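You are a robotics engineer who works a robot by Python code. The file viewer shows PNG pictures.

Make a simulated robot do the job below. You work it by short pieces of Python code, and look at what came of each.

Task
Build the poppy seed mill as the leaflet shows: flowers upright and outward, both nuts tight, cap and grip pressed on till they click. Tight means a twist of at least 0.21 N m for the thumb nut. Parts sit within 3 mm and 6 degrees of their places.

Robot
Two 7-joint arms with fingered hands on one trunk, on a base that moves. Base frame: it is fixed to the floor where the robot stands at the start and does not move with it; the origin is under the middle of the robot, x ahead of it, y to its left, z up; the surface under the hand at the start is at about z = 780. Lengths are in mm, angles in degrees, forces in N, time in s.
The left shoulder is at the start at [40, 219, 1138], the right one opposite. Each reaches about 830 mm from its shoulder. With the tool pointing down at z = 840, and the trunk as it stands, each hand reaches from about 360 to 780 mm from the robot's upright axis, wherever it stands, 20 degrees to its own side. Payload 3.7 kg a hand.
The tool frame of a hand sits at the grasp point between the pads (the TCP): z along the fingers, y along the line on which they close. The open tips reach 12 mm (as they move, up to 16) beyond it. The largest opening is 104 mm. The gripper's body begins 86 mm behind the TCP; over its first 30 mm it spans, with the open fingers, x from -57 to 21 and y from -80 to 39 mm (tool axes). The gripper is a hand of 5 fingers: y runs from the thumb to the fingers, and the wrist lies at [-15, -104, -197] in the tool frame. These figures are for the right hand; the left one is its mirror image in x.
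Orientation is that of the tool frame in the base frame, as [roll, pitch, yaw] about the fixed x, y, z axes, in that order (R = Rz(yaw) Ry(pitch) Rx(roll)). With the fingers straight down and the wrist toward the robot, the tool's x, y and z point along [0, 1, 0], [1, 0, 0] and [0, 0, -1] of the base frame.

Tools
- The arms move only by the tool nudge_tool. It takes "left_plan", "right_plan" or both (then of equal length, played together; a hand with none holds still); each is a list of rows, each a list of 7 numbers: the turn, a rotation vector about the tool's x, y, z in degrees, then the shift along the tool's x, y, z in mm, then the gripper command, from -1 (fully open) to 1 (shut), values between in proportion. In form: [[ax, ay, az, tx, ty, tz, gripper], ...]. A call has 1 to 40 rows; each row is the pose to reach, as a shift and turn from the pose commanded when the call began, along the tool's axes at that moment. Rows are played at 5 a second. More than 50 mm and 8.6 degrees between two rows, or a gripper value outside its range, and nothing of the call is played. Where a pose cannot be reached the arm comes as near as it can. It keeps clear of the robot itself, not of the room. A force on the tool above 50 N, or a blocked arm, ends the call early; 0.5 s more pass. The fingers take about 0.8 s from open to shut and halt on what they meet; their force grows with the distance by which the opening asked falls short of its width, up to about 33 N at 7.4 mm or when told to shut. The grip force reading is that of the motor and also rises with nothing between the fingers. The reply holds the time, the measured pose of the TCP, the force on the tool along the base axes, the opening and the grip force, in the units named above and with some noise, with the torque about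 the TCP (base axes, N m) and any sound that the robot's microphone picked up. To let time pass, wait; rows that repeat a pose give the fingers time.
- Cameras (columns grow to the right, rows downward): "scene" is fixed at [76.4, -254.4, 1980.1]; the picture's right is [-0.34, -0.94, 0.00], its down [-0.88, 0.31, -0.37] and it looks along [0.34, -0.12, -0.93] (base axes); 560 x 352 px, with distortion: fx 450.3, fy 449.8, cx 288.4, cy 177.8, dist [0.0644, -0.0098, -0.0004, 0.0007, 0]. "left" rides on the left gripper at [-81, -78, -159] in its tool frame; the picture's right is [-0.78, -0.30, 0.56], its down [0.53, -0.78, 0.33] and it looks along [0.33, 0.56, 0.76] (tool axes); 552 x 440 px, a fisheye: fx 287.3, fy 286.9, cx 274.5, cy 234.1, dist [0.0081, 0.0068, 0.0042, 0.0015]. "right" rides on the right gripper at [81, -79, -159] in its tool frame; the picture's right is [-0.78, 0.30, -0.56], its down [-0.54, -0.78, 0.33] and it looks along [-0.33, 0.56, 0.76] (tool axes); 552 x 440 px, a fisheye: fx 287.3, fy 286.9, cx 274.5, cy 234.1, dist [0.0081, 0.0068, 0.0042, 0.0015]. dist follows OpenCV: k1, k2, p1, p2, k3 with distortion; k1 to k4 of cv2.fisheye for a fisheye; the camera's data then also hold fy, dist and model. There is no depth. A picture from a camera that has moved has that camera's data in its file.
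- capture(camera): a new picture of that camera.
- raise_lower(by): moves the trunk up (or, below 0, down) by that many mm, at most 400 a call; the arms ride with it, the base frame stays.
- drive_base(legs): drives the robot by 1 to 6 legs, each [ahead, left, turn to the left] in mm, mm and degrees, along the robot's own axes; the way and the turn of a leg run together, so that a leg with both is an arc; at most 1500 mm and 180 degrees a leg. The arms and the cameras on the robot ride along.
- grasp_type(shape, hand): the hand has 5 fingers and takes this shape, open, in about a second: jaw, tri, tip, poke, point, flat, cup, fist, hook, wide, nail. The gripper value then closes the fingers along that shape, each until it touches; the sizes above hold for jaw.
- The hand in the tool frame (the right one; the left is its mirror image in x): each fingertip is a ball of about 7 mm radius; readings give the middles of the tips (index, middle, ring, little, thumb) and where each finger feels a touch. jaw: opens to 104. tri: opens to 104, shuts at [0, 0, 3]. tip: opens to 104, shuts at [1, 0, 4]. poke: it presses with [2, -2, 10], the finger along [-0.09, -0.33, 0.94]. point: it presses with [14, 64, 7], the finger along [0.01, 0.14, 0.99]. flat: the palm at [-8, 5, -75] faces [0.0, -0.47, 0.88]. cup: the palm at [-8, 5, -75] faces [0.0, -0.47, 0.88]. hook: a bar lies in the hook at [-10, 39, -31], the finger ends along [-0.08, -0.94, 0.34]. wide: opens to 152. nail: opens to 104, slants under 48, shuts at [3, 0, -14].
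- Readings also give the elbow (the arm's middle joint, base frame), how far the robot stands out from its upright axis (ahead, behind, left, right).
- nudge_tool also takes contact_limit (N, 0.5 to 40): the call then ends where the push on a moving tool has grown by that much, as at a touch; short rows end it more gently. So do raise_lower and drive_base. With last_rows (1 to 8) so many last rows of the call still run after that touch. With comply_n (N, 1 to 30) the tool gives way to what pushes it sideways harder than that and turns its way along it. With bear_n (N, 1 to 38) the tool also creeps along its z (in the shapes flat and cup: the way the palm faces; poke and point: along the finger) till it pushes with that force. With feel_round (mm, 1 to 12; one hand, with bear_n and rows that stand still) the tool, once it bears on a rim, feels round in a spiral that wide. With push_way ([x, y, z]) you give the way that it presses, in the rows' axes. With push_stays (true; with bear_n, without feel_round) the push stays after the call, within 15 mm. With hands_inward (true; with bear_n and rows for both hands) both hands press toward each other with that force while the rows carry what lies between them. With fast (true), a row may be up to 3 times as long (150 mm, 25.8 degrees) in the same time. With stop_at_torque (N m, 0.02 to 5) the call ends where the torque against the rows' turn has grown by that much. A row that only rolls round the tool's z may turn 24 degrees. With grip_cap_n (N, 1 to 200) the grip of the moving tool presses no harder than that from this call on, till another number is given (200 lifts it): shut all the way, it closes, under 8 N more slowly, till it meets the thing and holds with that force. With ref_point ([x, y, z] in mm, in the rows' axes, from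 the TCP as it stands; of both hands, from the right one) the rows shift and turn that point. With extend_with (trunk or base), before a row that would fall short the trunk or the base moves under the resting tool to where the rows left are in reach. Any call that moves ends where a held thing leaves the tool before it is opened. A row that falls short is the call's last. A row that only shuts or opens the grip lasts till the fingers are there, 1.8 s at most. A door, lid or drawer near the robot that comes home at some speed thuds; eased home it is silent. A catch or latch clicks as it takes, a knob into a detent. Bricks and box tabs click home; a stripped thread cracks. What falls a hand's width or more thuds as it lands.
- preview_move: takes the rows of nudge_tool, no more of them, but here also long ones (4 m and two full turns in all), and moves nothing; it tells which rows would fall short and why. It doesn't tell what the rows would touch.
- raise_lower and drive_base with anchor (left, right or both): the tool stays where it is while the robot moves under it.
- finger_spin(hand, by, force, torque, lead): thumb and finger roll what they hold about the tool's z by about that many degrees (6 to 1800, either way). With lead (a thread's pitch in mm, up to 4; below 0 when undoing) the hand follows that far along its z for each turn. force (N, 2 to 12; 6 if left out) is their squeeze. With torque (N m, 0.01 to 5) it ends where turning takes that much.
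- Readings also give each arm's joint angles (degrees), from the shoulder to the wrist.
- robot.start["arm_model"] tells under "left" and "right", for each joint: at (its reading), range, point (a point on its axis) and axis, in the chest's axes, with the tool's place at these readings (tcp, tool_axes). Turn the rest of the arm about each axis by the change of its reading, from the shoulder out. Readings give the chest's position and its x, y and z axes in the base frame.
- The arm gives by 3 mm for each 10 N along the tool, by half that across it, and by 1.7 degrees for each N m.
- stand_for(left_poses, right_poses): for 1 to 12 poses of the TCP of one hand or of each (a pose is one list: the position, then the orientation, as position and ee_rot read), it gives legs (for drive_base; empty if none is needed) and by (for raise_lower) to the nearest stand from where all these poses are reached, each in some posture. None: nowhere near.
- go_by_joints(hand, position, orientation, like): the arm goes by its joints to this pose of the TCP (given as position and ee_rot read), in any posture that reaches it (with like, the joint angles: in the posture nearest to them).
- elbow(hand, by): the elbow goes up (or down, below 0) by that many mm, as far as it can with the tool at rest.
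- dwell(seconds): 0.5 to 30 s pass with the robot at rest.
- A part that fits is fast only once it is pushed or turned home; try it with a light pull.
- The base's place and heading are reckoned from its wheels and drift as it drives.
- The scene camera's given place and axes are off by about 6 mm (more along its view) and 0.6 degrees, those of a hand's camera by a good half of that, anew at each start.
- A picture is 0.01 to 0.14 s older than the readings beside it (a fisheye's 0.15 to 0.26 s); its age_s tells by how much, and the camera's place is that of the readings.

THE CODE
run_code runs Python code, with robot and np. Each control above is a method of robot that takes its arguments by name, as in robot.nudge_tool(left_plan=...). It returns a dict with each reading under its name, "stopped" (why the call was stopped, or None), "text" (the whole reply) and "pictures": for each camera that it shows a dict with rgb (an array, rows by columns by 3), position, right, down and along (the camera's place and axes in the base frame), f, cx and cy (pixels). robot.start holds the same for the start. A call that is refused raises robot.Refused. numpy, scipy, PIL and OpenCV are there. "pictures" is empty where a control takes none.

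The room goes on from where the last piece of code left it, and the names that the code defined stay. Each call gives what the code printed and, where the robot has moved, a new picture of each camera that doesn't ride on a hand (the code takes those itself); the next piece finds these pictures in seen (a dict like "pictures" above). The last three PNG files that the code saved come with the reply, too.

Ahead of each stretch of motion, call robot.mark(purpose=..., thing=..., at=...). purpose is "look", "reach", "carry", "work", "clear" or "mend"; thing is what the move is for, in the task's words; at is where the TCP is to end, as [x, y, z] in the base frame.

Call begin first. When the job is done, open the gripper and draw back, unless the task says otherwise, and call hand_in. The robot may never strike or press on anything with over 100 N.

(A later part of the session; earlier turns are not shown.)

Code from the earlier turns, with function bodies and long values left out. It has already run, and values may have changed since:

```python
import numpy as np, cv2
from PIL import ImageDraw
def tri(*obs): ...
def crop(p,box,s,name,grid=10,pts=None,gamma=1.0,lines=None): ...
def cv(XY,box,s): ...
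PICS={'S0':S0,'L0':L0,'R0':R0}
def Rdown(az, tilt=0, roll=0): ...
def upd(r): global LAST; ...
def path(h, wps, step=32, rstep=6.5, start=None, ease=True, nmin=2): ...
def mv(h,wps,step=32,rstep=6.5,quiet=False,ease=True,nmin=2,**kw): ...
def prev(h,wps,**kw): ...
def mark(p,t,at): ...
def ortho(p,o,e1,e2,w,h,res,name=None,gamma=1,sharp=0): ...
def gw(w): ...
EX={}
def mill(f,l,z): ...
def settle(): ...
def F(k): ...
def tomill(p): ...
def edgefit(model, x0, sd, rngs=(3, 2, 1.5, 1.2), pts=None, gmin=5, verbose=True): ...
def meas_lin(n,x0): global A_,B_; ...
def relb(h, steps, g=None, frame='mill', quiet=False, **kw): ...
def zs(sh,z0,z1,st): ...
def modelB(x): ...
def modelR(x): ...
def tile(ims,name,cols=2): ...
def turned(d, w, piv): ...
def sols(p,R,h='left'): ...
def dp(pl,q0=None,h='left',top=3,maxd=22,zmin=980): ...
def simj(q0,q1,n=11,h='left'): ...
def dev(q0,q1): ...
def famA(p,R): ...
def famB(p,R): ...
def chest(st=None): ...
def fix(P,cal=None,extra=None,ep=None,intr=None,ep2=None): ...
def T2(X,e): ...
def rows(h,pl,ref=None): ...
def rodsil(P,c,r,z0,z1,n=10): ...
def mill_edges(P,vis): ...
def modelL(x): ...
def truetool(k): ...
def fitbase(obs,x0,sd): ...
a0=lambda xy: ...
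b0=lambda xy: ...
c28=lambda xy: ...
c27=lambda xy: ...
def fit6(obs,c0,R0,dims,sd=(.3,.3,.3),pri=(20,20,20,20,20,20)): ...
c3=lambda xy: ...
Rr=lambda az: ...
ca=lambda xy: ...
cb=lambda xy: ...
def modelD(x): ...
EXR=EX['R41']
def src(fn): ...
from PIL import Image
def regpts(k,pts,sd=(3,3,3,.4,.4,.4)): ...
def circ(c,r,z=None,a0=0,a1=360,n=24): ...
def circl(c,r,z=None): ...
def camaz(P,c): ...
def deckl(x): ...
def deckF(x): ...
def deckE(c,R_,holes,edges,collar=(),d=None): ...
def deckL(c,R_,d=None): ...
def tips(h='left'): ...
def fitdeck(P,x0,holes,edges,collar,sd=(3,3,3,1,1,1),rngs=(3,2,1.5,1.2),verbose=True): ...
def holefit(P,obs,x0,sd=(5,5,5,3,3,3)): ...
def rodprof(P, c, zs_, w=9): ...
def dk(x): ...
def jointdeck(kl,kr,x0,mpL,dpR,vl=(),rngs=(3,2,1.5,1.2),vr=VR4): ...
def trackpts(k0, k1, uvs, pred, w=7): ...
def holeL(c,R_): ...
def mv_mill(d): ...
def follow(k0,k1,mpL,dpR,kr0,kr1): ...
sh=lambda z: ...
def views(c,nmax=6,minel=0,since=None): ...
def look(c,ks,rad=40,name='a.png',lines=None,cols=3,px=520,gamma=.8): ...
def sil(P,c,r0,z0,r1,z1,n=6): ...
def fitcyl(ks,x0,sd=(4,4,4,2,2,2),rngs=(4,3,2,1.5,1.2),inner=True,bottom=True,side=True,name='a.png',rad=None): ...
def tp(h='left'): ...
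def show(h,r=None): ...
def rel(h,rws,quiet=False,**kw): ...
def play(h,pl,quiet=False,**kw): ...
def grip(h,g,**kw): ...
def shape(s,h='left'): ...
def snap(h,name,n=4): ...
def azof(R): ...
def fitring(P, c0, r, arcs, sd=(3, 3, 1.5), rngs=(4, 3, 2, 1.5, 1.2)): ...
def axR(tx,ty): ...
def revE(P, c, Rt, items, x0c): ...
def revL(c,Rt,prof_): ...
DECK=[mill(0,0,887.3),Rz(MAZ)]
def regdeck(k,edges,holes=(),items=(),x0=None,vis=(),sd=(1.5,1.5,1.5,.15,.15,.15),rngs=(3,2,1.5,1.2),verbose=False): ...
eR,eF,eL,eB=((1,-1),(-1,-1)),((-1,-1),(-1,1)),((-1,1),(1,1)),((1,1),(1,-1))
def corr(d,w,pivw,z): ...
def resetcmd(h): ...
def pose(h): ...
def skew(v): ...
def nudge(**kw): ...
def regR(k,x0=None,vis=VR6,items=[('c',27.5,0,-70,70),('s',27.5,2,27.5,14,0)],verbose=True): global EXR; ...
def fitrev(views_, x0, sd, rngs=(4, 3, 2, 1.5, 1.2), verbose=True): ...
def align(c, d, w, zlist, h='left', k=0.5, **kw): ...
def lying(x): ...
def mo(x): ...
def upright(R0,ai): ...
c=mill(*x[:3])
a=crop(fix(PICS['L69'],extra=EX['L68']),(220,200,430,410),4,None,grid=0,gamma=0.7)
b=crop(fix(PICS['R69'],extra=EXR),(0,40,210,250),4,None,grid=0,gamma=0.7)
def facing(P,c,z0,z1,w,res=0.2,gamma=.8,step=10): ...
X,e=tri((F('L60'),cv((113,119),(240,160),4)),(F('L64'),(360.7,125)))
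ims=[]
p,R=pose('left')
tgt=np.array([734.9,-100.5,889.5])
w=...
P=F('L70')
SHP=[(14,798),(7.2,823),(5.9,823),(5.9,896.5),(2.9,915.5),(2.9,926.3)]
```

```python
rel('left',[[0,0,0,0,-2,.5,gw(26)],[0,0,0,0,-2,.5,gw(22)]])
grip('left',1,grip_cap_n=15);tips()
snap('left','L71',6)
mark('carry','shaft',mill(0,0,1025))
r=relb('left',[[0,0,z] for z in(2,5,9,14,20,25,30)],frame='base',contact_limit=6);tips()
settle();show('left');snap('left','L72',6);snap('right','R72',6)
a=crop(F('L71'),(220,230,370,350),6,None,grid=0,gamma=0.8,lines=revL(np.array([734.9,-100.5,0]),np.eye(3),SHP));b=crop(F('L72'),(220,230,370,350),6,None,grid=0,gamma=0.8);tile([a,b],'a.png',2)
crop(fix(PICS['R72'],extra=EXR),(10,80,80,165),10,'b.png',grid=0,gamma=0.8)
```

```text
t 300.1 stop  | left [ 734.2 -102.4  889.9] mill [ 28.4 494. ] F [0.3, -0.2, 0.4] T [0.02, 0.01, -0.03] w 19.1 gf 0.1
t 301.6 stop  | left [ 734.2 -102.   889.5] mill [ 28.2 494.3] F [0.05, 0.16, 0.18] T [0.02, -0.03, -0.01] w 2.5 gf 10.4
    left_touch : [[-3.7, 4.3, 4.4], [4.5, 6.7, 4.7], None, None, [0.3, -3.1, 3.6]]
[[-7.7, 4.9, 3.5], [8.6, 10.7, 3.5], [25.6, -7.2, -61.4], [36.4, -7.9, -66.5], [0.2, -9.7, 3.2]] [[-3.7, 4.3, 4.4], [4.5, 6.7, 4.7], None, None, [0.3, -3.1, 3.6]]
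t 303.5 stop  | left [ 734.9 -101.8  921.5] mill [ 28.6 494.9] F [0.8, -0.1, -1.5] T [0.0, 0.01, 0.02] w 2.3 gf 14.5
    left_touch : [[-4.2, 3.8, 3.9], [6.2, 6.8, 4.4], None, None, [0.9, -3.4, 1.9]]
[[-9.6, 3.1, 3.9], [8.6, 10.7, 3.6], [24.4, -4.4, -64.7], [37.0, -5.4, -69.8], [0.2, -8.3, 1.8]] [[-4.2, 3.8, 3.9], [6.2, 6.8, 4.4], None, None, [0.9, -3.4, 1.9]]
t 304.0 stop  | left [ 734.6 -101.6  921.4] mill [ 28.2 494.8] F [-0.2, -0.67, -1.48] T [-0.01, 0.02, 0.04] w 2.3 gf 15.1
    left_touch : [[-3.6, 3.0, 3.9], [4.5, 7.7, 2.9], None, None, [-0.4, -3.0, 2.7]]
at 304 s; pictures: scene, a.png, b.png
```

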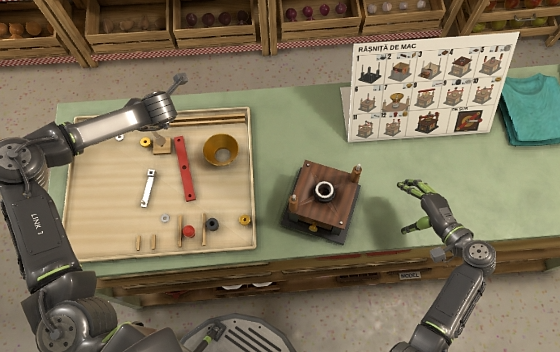

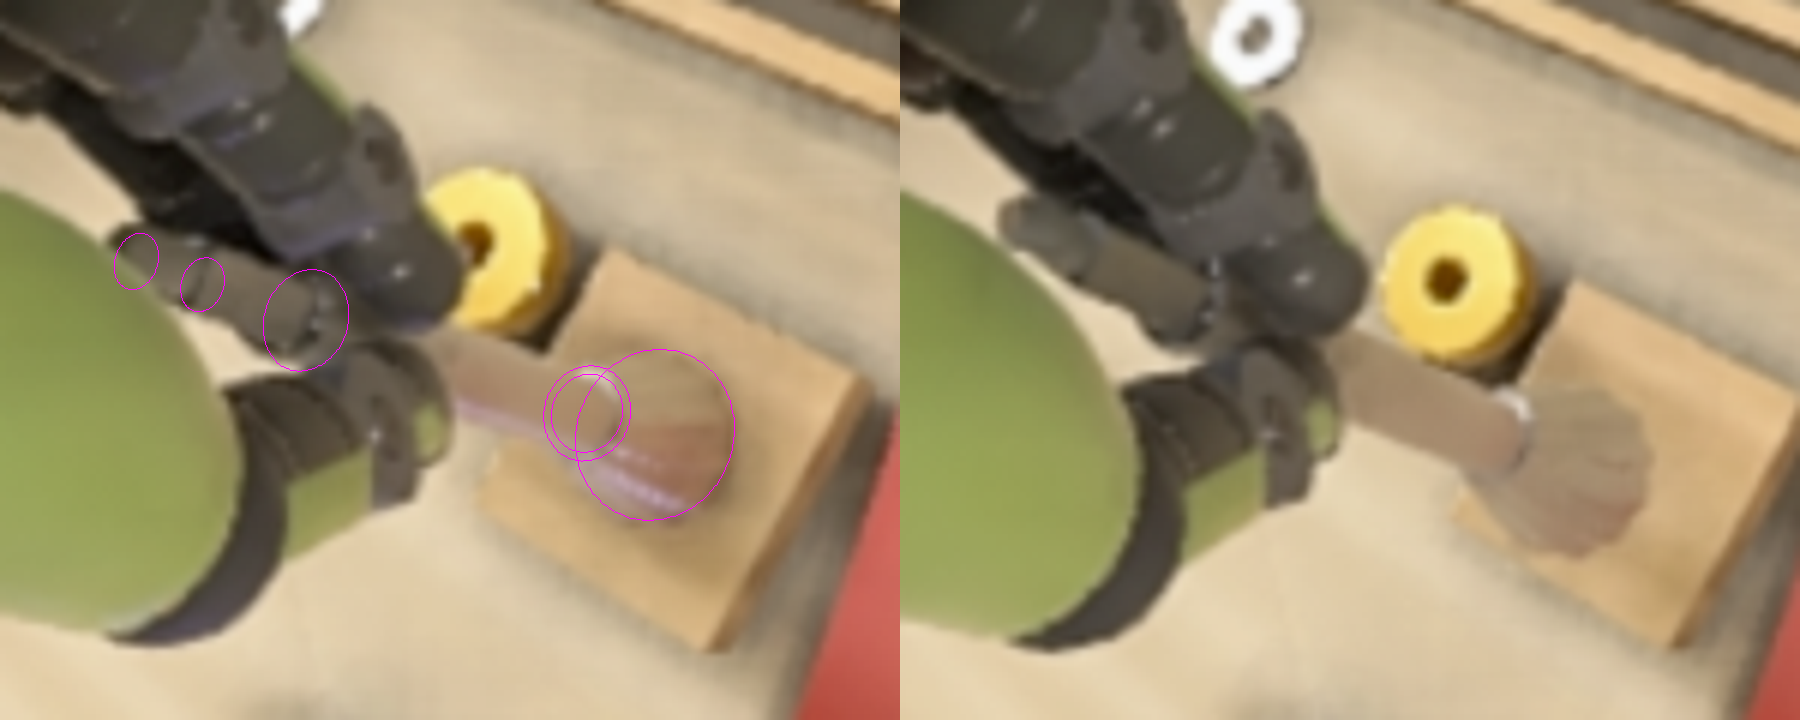

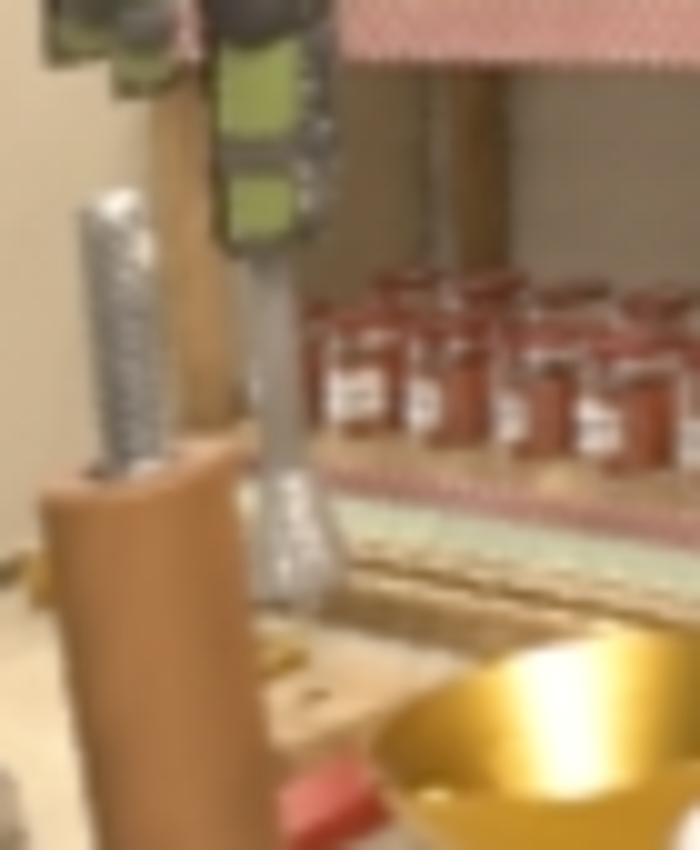

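```python
p,R=pose('left');R2=Rdown(-72,0,0);p2=mill(0,0,1027)
w=[(np.array([700,-140,975]),Rdown(27),None),(np.array([600,-290,1020]),Rdown(-15),None),(np.array([495,-435,1042]),Rdown(-52),None),(p2,R2,None)]
mark('carry','shaft',p2)
mv('left',w,step=30,grip_cap_n=11);tips()
settle();snap('left','L73',6);snap('right','R73',6);P=F('L73')
crop(P,(200,200,440,420),4,'a.png',grid=0,gamma=0.7,lines=deckL(*DECK))
crop(fix(PICS['R73'],extra=EXR),(30,0,170,210),6,'b.png',grid=10,gamma=0.7)
```

```text
t 309.5 stop  | left [ 408.8 -475.2 1026.6] mill [-1.1  0. ] F [-0.3, 0.4, -2.2] T [-0.01, -0.01, -0.01] w 2.5 gf 10.8
    left_touch : [[-4.8, 3.6, 4.6], [5.0, 7.4, 5.9], None, None, [0.4, -3.6, 4.0]]
[[-9.6, 3.1, 3.9], [7.3, 10.0, 3.8], [24.4, -4.4, -64.7], [37.0, -5.4, -69.8], [0.2, -8.3, 1.8]] [[-4.8, 3.6, 4.6], [5.0, 7.4, 5.9], None, None, [0.4, -3.6, 4.0]]
at 310 s; pictures: scene, a.png, b.png
```

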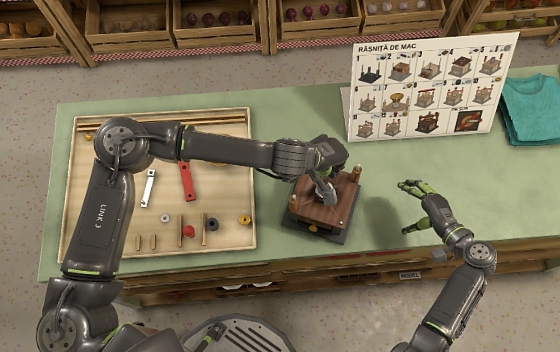

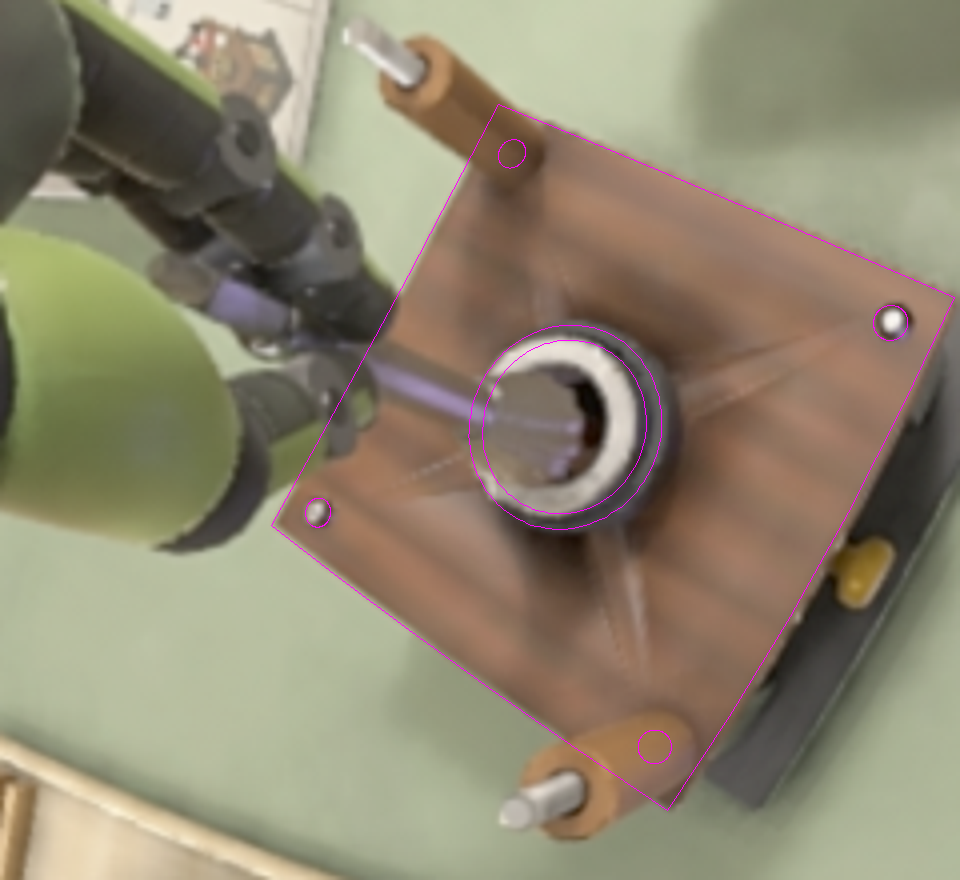

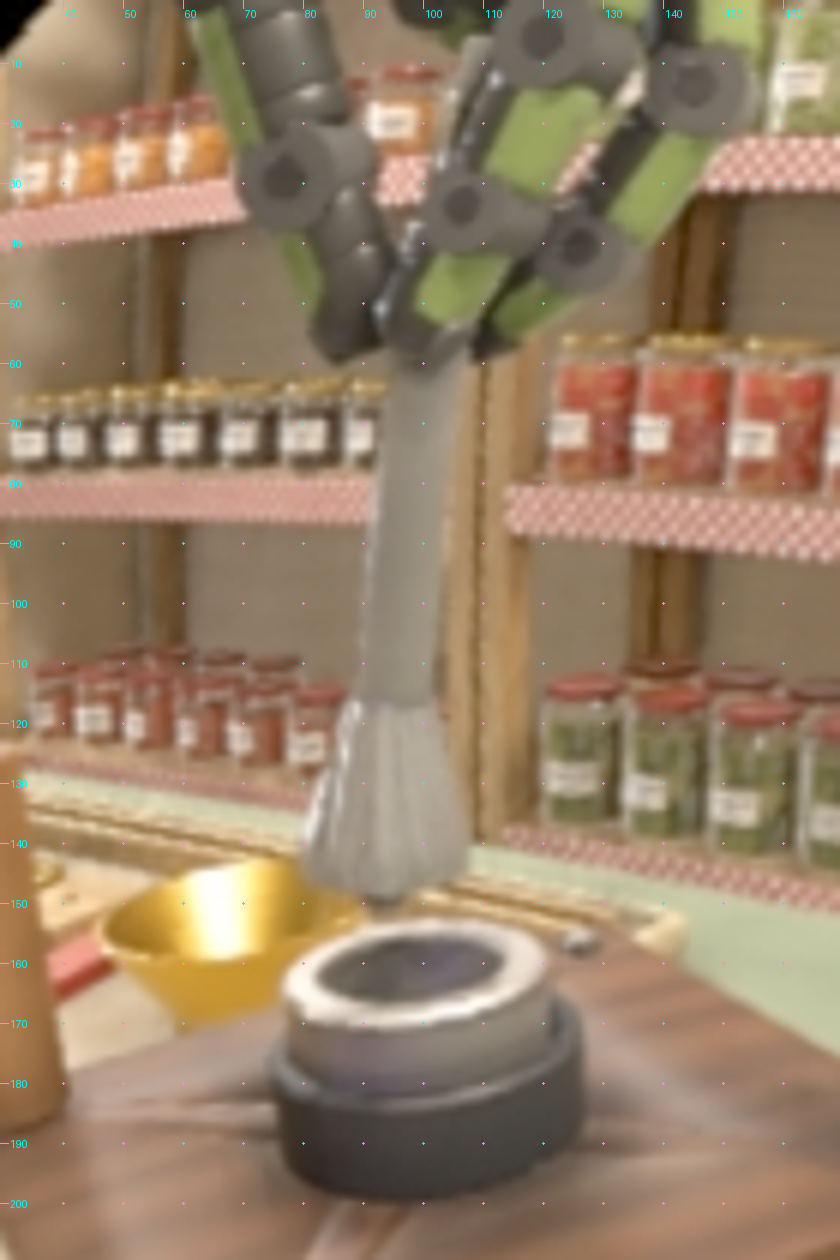

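```python
VR8=['Rzp',('Fzt',0.05,0.7),'Rzt',('BRoo',0.05,.75),('rodBR',956,975),('rodFL',957,975)]
PR=regR('R73',vis=VR8)
EL_=[(*eR,.15,.95),(*eF,.05,.8),(*eL,.3,.95)]
PL=regdeck('L73',EL_,[(-1,-1),(1,1)],[('c',27.5,0,-60,60)],verbose=True,sd=(2,2,2,.2,.2,.2))
def shaftfit(PL,PR,x0,rngs=(4,3,2,1.5,1.2)):
    def mo(x):
        c=mill(*x[:3]);Rt=axR(*x[3:5])
        return revE(PL,c,Rt,[('s',5.9,35,5.9,62,0),('c',x[5],0,-80,80)],0)+revE(PR,c,Rt,[('s',5.9,28,5.9,78,0),('s',x[5]-.8,3,7.7,23,0),('c',x[5],0,-60,60)],0)
    def pp(x):
        c=mill(*x[:3]);Rt=axR(*x[3:5]);return [(PL,c+Rt[:,2]*128,TOPL)]
    return edgefit(mo,x0,[5,5,3,5,5,.5],rngs=rngs,pts=pp)
TOPL=cv((166,272),(200,200),4)
a_,e=tri((PL,cv((525,430),(200,200),4)),(PR,(94,143.5)));print(tomill(a_),e)
b_,e=tri((PL,TOPL),(PR,(109,5.5)));print(tomill(b_),e);d=mv_mill(b_-a_);d/=np.linalg.norm(d)
x=shaftfit(PL,PR,[*tomill(a_),-np.degrees(d[1]),np.degrees(d[0]),14])
c=mill(*x[:3]);Rt=axR(*x[3:5]);SH=[(3.5,-8),(x[5],0),(7.2,25),(5.9,60),(5.9,98.5),(2.9,128.3)];L_=revL(c,Rt,SH)+deckL(*DECK)+revL(mill(0,0,917),np.eye(3),[(16.05,0),(22.55,0)])
a=crop(PL,(225,235,385,345),6,None,grid=0,gamma=0.7,lines=L_);b=crop(PR,(60,0,140,200),5,None,grid=0,gamma=0.7,lines=L_);tile([a,b],'a.png',2)
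```

```text
x [-0.91  2.14  1.26  0.22 -0.16  0.23] sd [0.43 0.46 0.43 0.08 0.09 0.07]
  edge res ['0.5/0.2/12', '-0.2/0.7/12', '-0.1/0.1/12', '-0.1/0.2/12', '-0.0/0.2/10', '-0.1/0.2/10', '0.1/0.6/10', '0.9/0.1/10', '0.0/0.3/14', '-0.7/0.9/10', '-1.1/0.1/12', '-0.1/0.2/8', '-0.2/0.1/8']
x [-0.89  0.46  1.48  0.01 -0.03  0.04] sd [0.96 0.92 0.52 0.15 0.16 0.14]
  edge res ['-0.3/0.5/12', '-0.3/0.5/12', '0.0/0.2/14', '-0.4/0.7/14', '0.1/0.1/14', '-0.3/0.4/12']
[ -3.3    3.46 935.6 ] [0.13, 0.13]
[   5.09   -2.13 1063.8 ] [0.98, 0.7]
x [ -3.15   3.59 934.     2.29   4.35  14.39] sd [0.24 0.23 0.26 0.2  0.25 0.22]
  edge res ['0.1/0.1/8', '-0.2/0.1/8', '0.1/0.7/12', '0.1/0.7/8', '0.1/0.6/8', '0.0/0.5/8', '0.5/0.6/6', '0.1/0.7/12']
at 310 s; pictures: a.png
```

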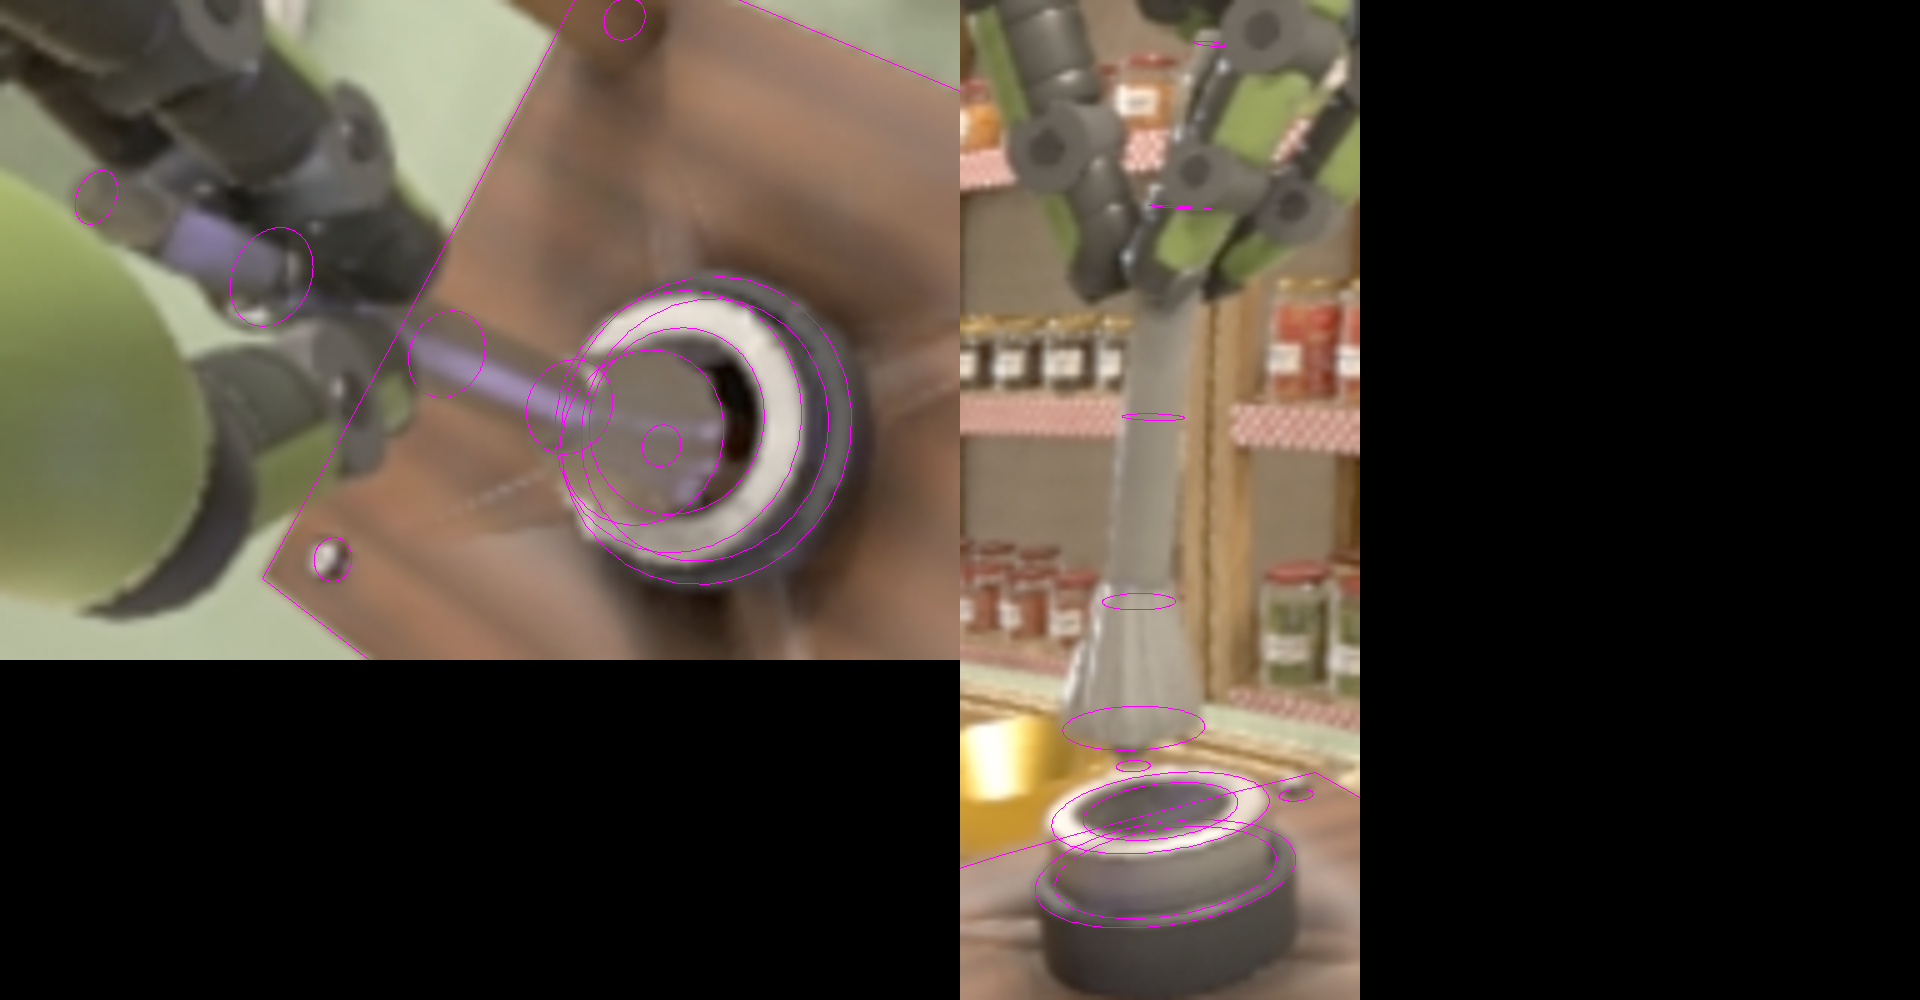

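```python
mark('carry','shaft',mill(0,0,980))
p0,R0_=tp();pv=mv_mill(c-p0);wv=np.array([-2.3,-4.35,0])
relb('left',[corr((3.15*k,-3.6*k),wv*k,pv,-12*k*k) for k in(.33,.67,1)]);tips()
settle();snap('left','L74',6);snap('right','R74',6)
PR=regR('R74',vis=VR8,verbose=False)
PL=regdeck('L74',EL_,[(-1,-1),(1,1)],[('c',27.5,0,-60,60)],verbose=True,sd=(2,2,2,.2,.2,.2))
x=shaftfit(PL,PR,[0,0,922,0,0,14.4])
c=mill(*x[:3]);Rt=axR(*x[3:5]);L_=revL(c,Rt,SH)+deckL(*DECK)+revL(mill(0,0,917),np.eye(3),[(16.05,0),(22.55,0)])
crop(PL,(225,235,385,345),7,'a.png',grid=0,gamma=0.7,lines=L_);crop(PR,(60,0,140,200),5,'b.png',grid=0,gamma=0.7,lines=L_)
facing(PL,c,1005,1060,12,res=0.06,gamma=.55).save('c.png');print(camaz(PL,c))
```

```text
t 311.1 stop  | left [ 406.7 -473.8 1014.5] mill [-3.6 -0.1] F [0.2, -0.1, -0.8] T [0.01, 0.02, 0.02] w 2.5 gf 10.8
    left_touch : [[-5.7, 2.8, 4.5], [5.0, 7.9, 6.0], None, None, [0.5, -2.6, 2.4]]
[[-9.6, 3.1, 3.9], [7.3, 10.0, 3.8], [24.4, -4.4, -64.7], [37.0, -5.4, -69.8], [0.2, -8.3, 1.8]] [[-5.7, 2.8, 4.5], [5.0, 7.9, 6.0], None, None, [0.5, -2.6, 2.4]]
x [ 0.32  0.8   0.56 -0.04  0.   -0.01] sd [0.91 0.87 0.46 0.15 0.16 0.14]
  edge res ['-0.1/0.7/12', '-0.1/0.5/12', '-0.0/0.3/14', '0.0/0.3/13', '0.0/0.1/14', '0.1/0.4/12']
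x [ -0.9   -0.76 922.15  -0.25   0.24  14.63] sd [0.23 0.25 0.21 0.25 0.28 0.18]
  edge res ['-0.1/0.4/8', '-0.2/0.2/8', '0.3/0.6/12', '-0.1/0.4/8', '0.1/0.5/8', '0.0/0.7/8', '0.2/0.6/7', '-0.0/0.2/12']
149.14278843028598
at 312 s; pictures: scene, a.png, b.png, c.png
```

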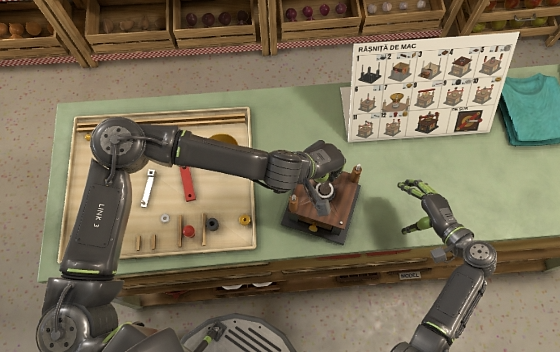

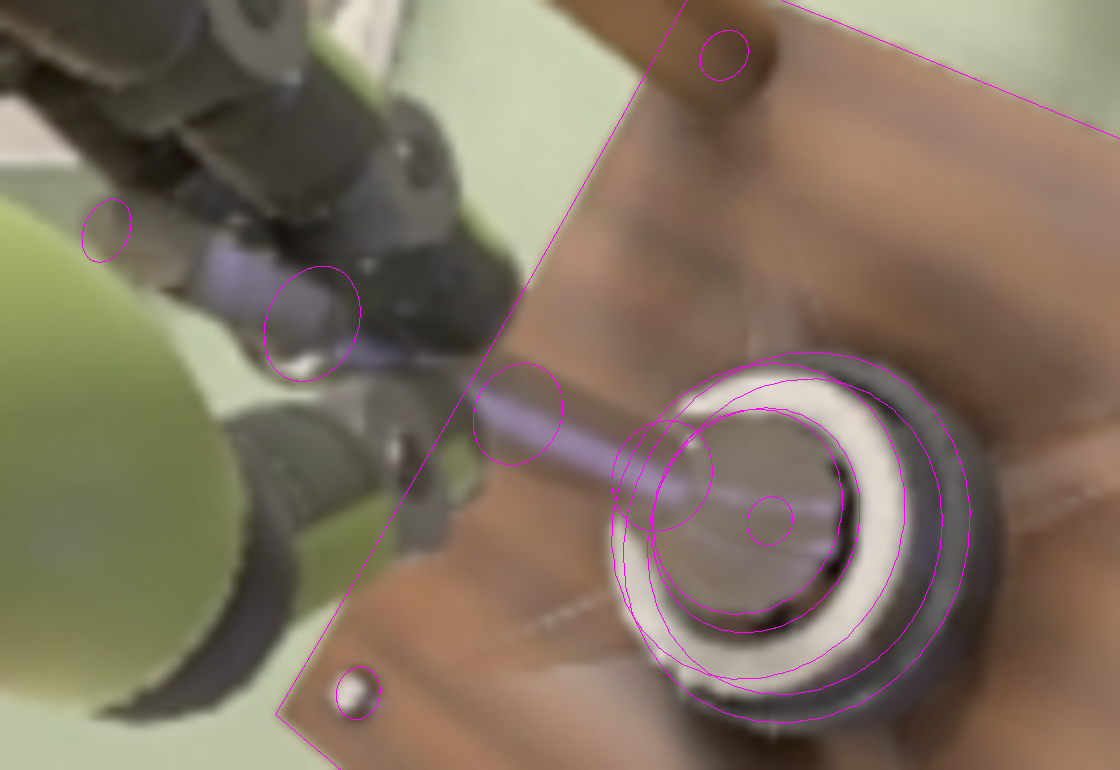

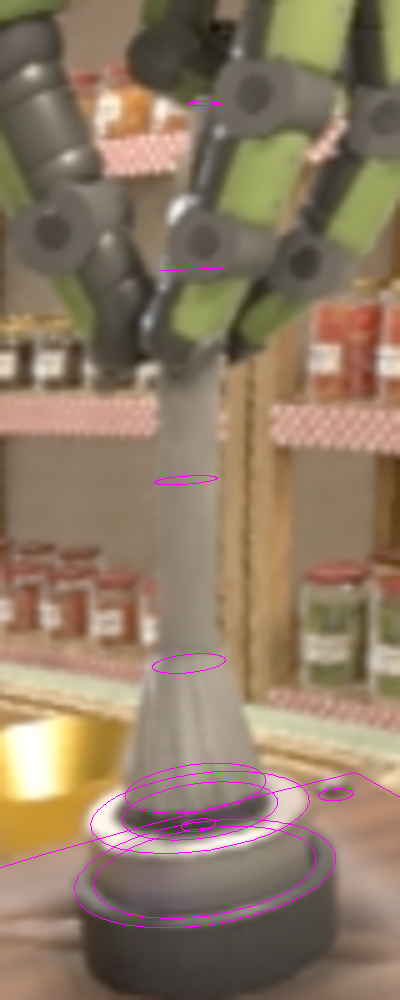

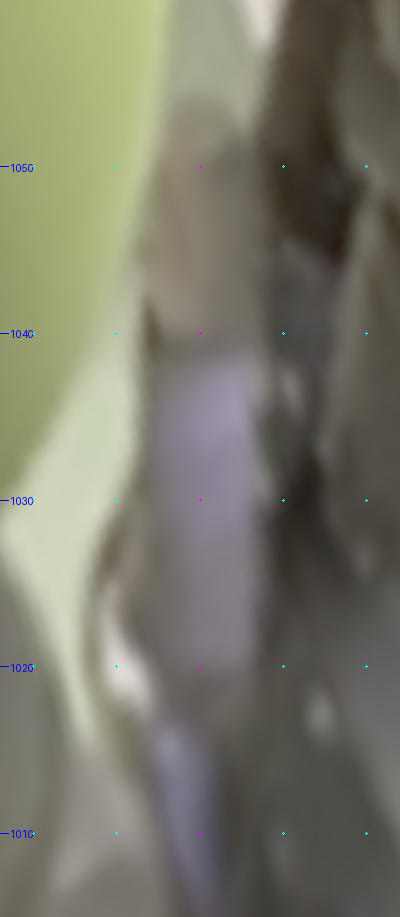

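```python
r,c1=align(c,(.9,.75),(.2,-.2,0),[-1.5,-4,-7,-11,-15,-19,-22,-24,-26,-28,-30,-32,-34,-36,-38],contact_limit=3.5,k=0.2);tips()
settle();snap('left','L75',4);snap('right','R75',6)
PR=regR('R75',vis=VR8,verbose=False)
L_=revL(c1,np.eye(3),SH[3:])
crop(F('L75'),(225,235,385,345),7,'a.png',grid=0,gamma=0.7);crop(PR,(60,20,140,200),5,'b.png',grid=0,gamma=0.7,lines=L_)
```

```text
t 315.3 stop stopped in row 15 (left hand): the force on the tool changed by as muc | left [ 405.9 -473.6  980.9] mill [-4.4 -0.5] F [-0.2, 0.5, 0.7] T [-0.02, -0.02, 0.0] w 2.6 gf 10.9
    left_touch : [[-4.3, 3.9, 3.5], [4.8, 7.5, 3.6], None, None, [2.1, -3.4, 3.3]]
pivot now [ -0.55  -0.58 888.32] turned [ 0.23 -0.55  0.05]
[[-8.4, 3.8, 4.4], [9.4, 10.4, 3.9], [24.4, -4.4, -64.7], [37.0, -5.4, -69.8], [0.2, -8.3, 1.8]] [[-4.3, 3.9, 3.5], [4.8, 7.5, 3.6], None, None, [2.1, -3.4, 3.3]]
at 316 s; pictures: scene, a.png, b.png
```

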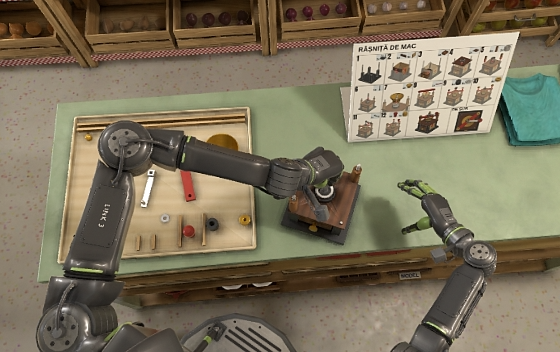

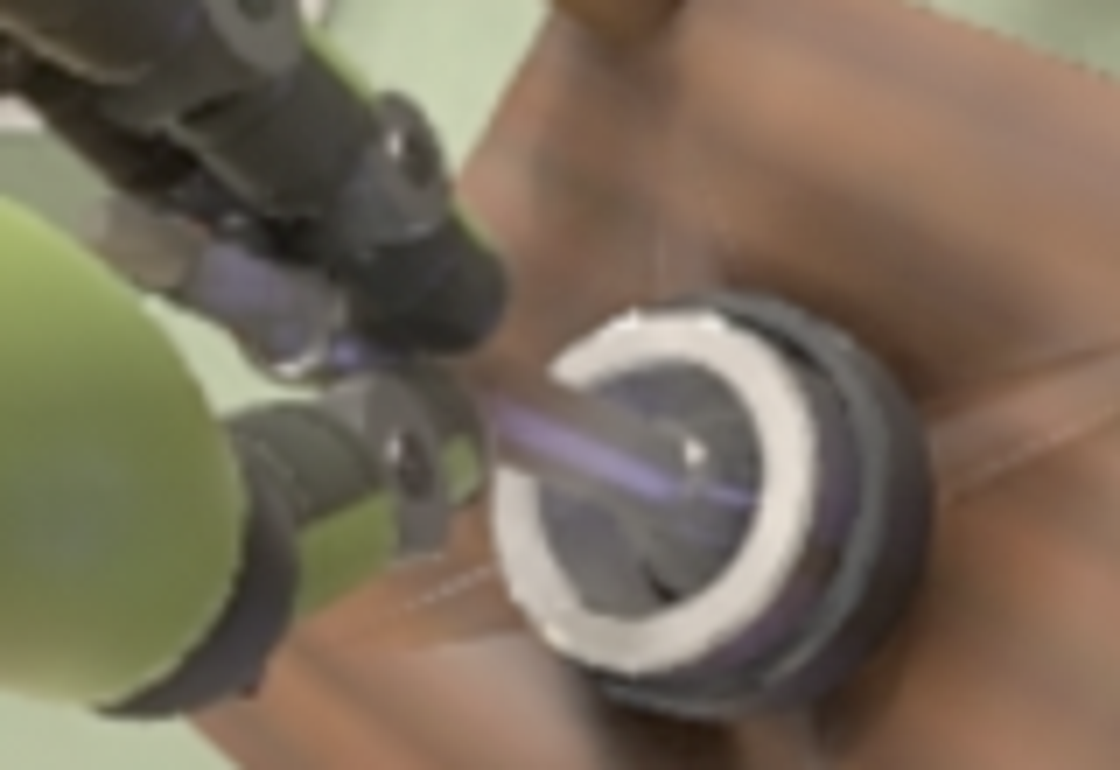

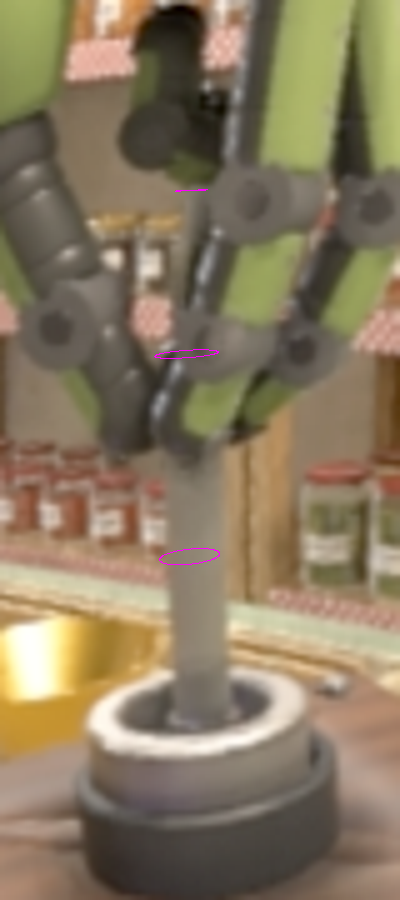

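```python
hc=np.array([650,-265,810.])
V=views(hc,40);print([(d,k) for d,k,_ in V])
look(hc,['L27','L3','L45','L43','L67','L69','R0','R45','L17','L70','L4','R4'],62,cols=4,px=420)
```

```text
[(257, 'L16'), (298, 'L57'), (300, 'L56'), (374, 'L27'), (450, 'L3'), (452, 'L42'), (465, 'L44'), (467, 'L45'), (468, 'L41'), (476, 'L40'), (480, 'L69'), (494, 'L43'), (501, 'L0'), (508, 'L15'), (510, 'L67'), (515, 'L68'), (522, 'L11'), (526, 'L14'), (527, 'L12'), (527, 'L13'), (528, 'La'), (547, 'L9'), (547, 'L10'), (548, 'L21'), (557, 'L25'), (557, 'L26'), (559, 'L22'), (559, 'L24'), (581, 'R0'), (638, 'R27'), (638, 'R29'), (638, 'R30'), (638, 'R31'), (638, 'R32'), (638, 'R34'), (638, 'R60'), (638, 'R72'), (638, 'R75'), (639, 'R4'), (639, 'R9')]
at 316 s; pictures: a.png
```

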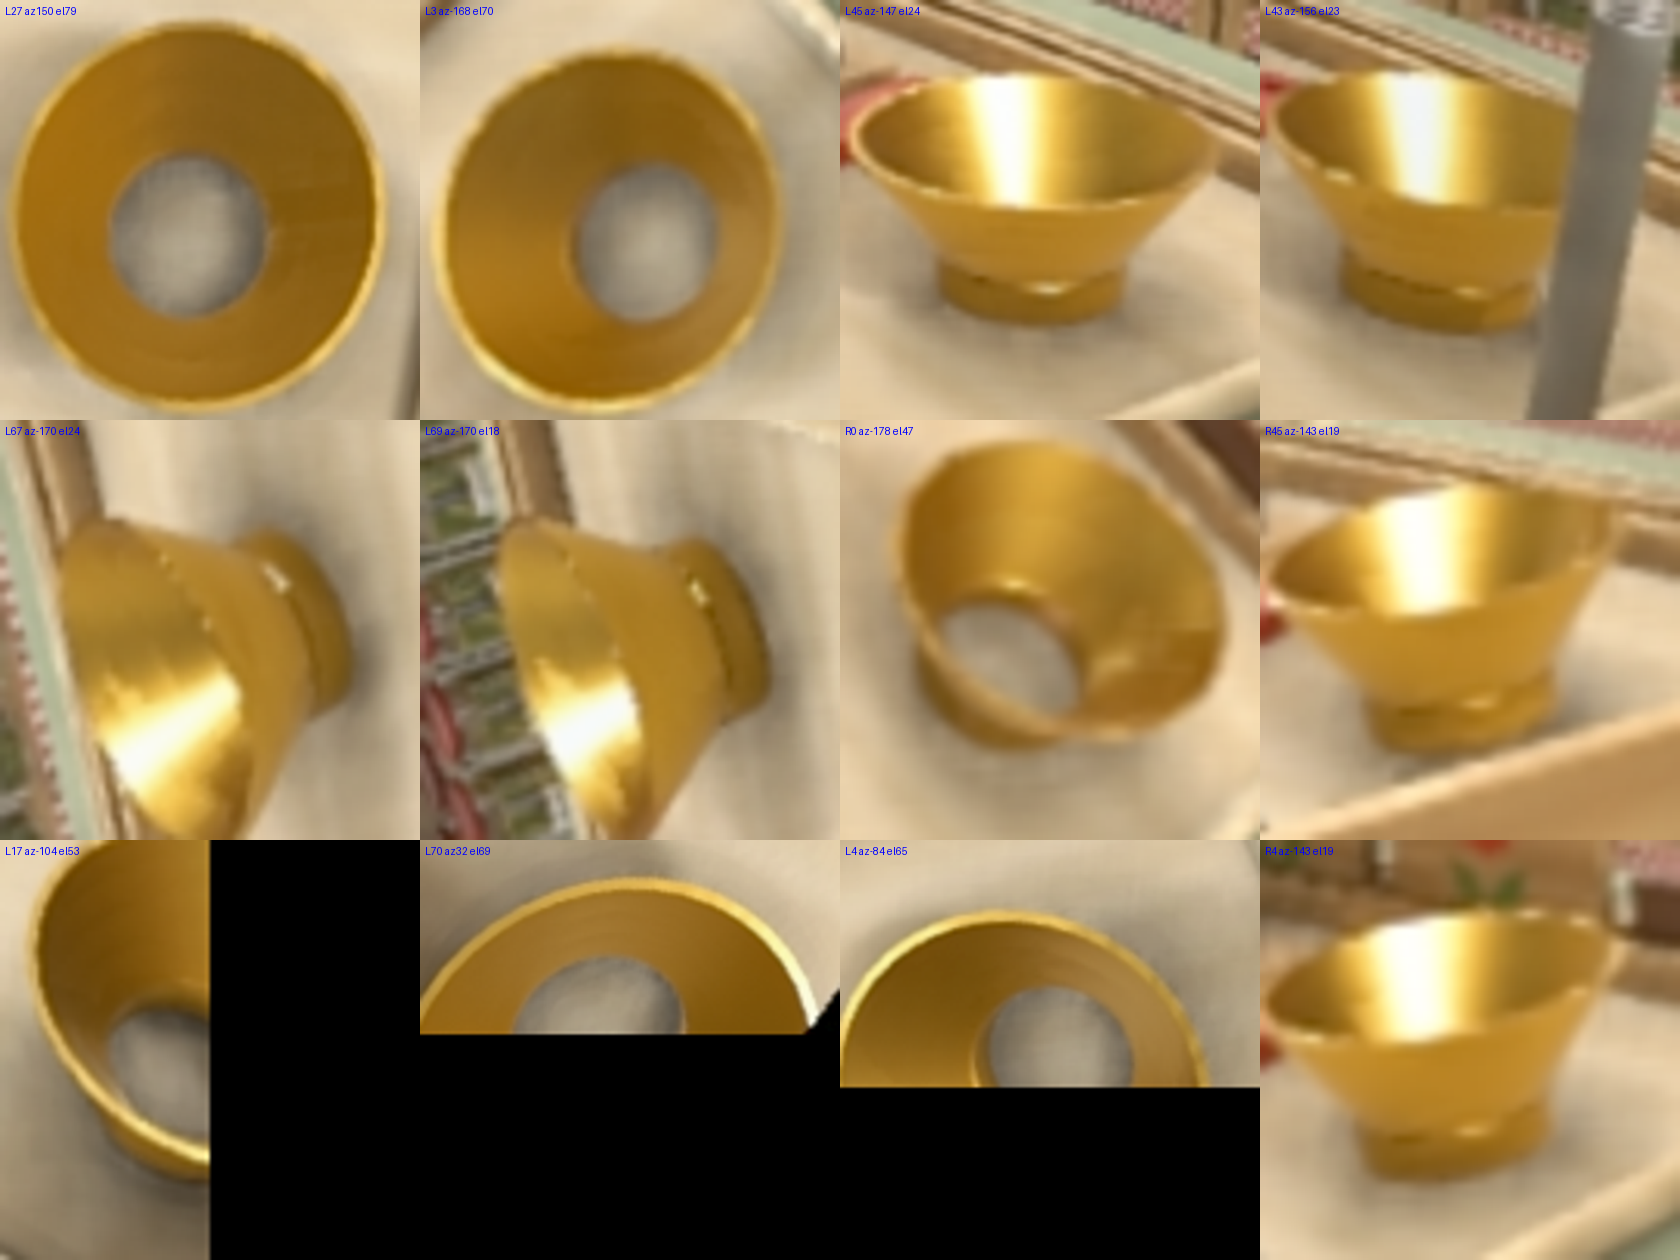

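```python
Qs={k:F(k) for k in['L27','L3','L45','L43','R0','L67','L4']}
def mo(x):
    cx,cy,zt,rt,rb,ri,zb,zs_=x;c=np.array([cx,cy,0]);I=np.eye(3);E=[]
    for k in['L27','L3']: E+=revE(Qs[k],c,I,[('c',rt,zt,-180,170,24),('c',rt-2.4,zt,-180,170,24)],0)
    E+=revE(Qs['L27'],c,I,[('c',ri,zb,120,240,8),('c',ri,zs_,-60,60,8)],0)
    for k in['L45','L67']: E+=revE(Qs[k],c,I,[('c',rb,zb,-70,70),('s',rb,zb+1,rb,zb+7,0),('c',rt,zt,100,260)],0)
    E+=revE(Qs['R0'],c,I,[('c',rt,zt,60,300,20),('c',rb,zb,-40,40)],0)
    return E
HOP=edgefit(mo,[648,-262,829,52,27.5,23.5,786,796],[5,5,4,3,2,2,1,3],rngs=(5,4,3,2,1.5,1.2))
cx,cy,zt,rt,rb,ri,zb,zs_=HOP
look([cx,cy,808],['L27','L3','L45','L67','R0','L4'],62,cols=3,px=520,lines=revL(np.array([cx,cy,0]),np.eye(3),[(rt,zt),(rb,zb),(ri,zb),(rb,zs_)]))
facing(Qs['L45'],[cx,cy],780,850,60,res=0.12).save('b.png')
```

```text
x [ 646.75 -258.71  833.01   50.18   27.07   23.74  786.11  795.39] sd [0.14 0.11 0.29 0.1  0.38 0.24 0.37 2.61]
  edge res ['-0.2/0.7/21', '0.0/0.2/24', '-0.5/0.8/20', '-0.0/0.3/24', '0.0/0.7/7', '-0.0/0.3/8', '0.0/0.3/12', '0.6/0.1/8', '0.8/0.2/8', '-0.0/0.7/12', '-0.0/0.1/12', '-0.2/0.1/8', '0.1/0.2/8', '0.2/0.4/12', '-0.3/0.4/18', '-0.1/0.1/12']
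at 316 s; pictures: a.png, b.png
```

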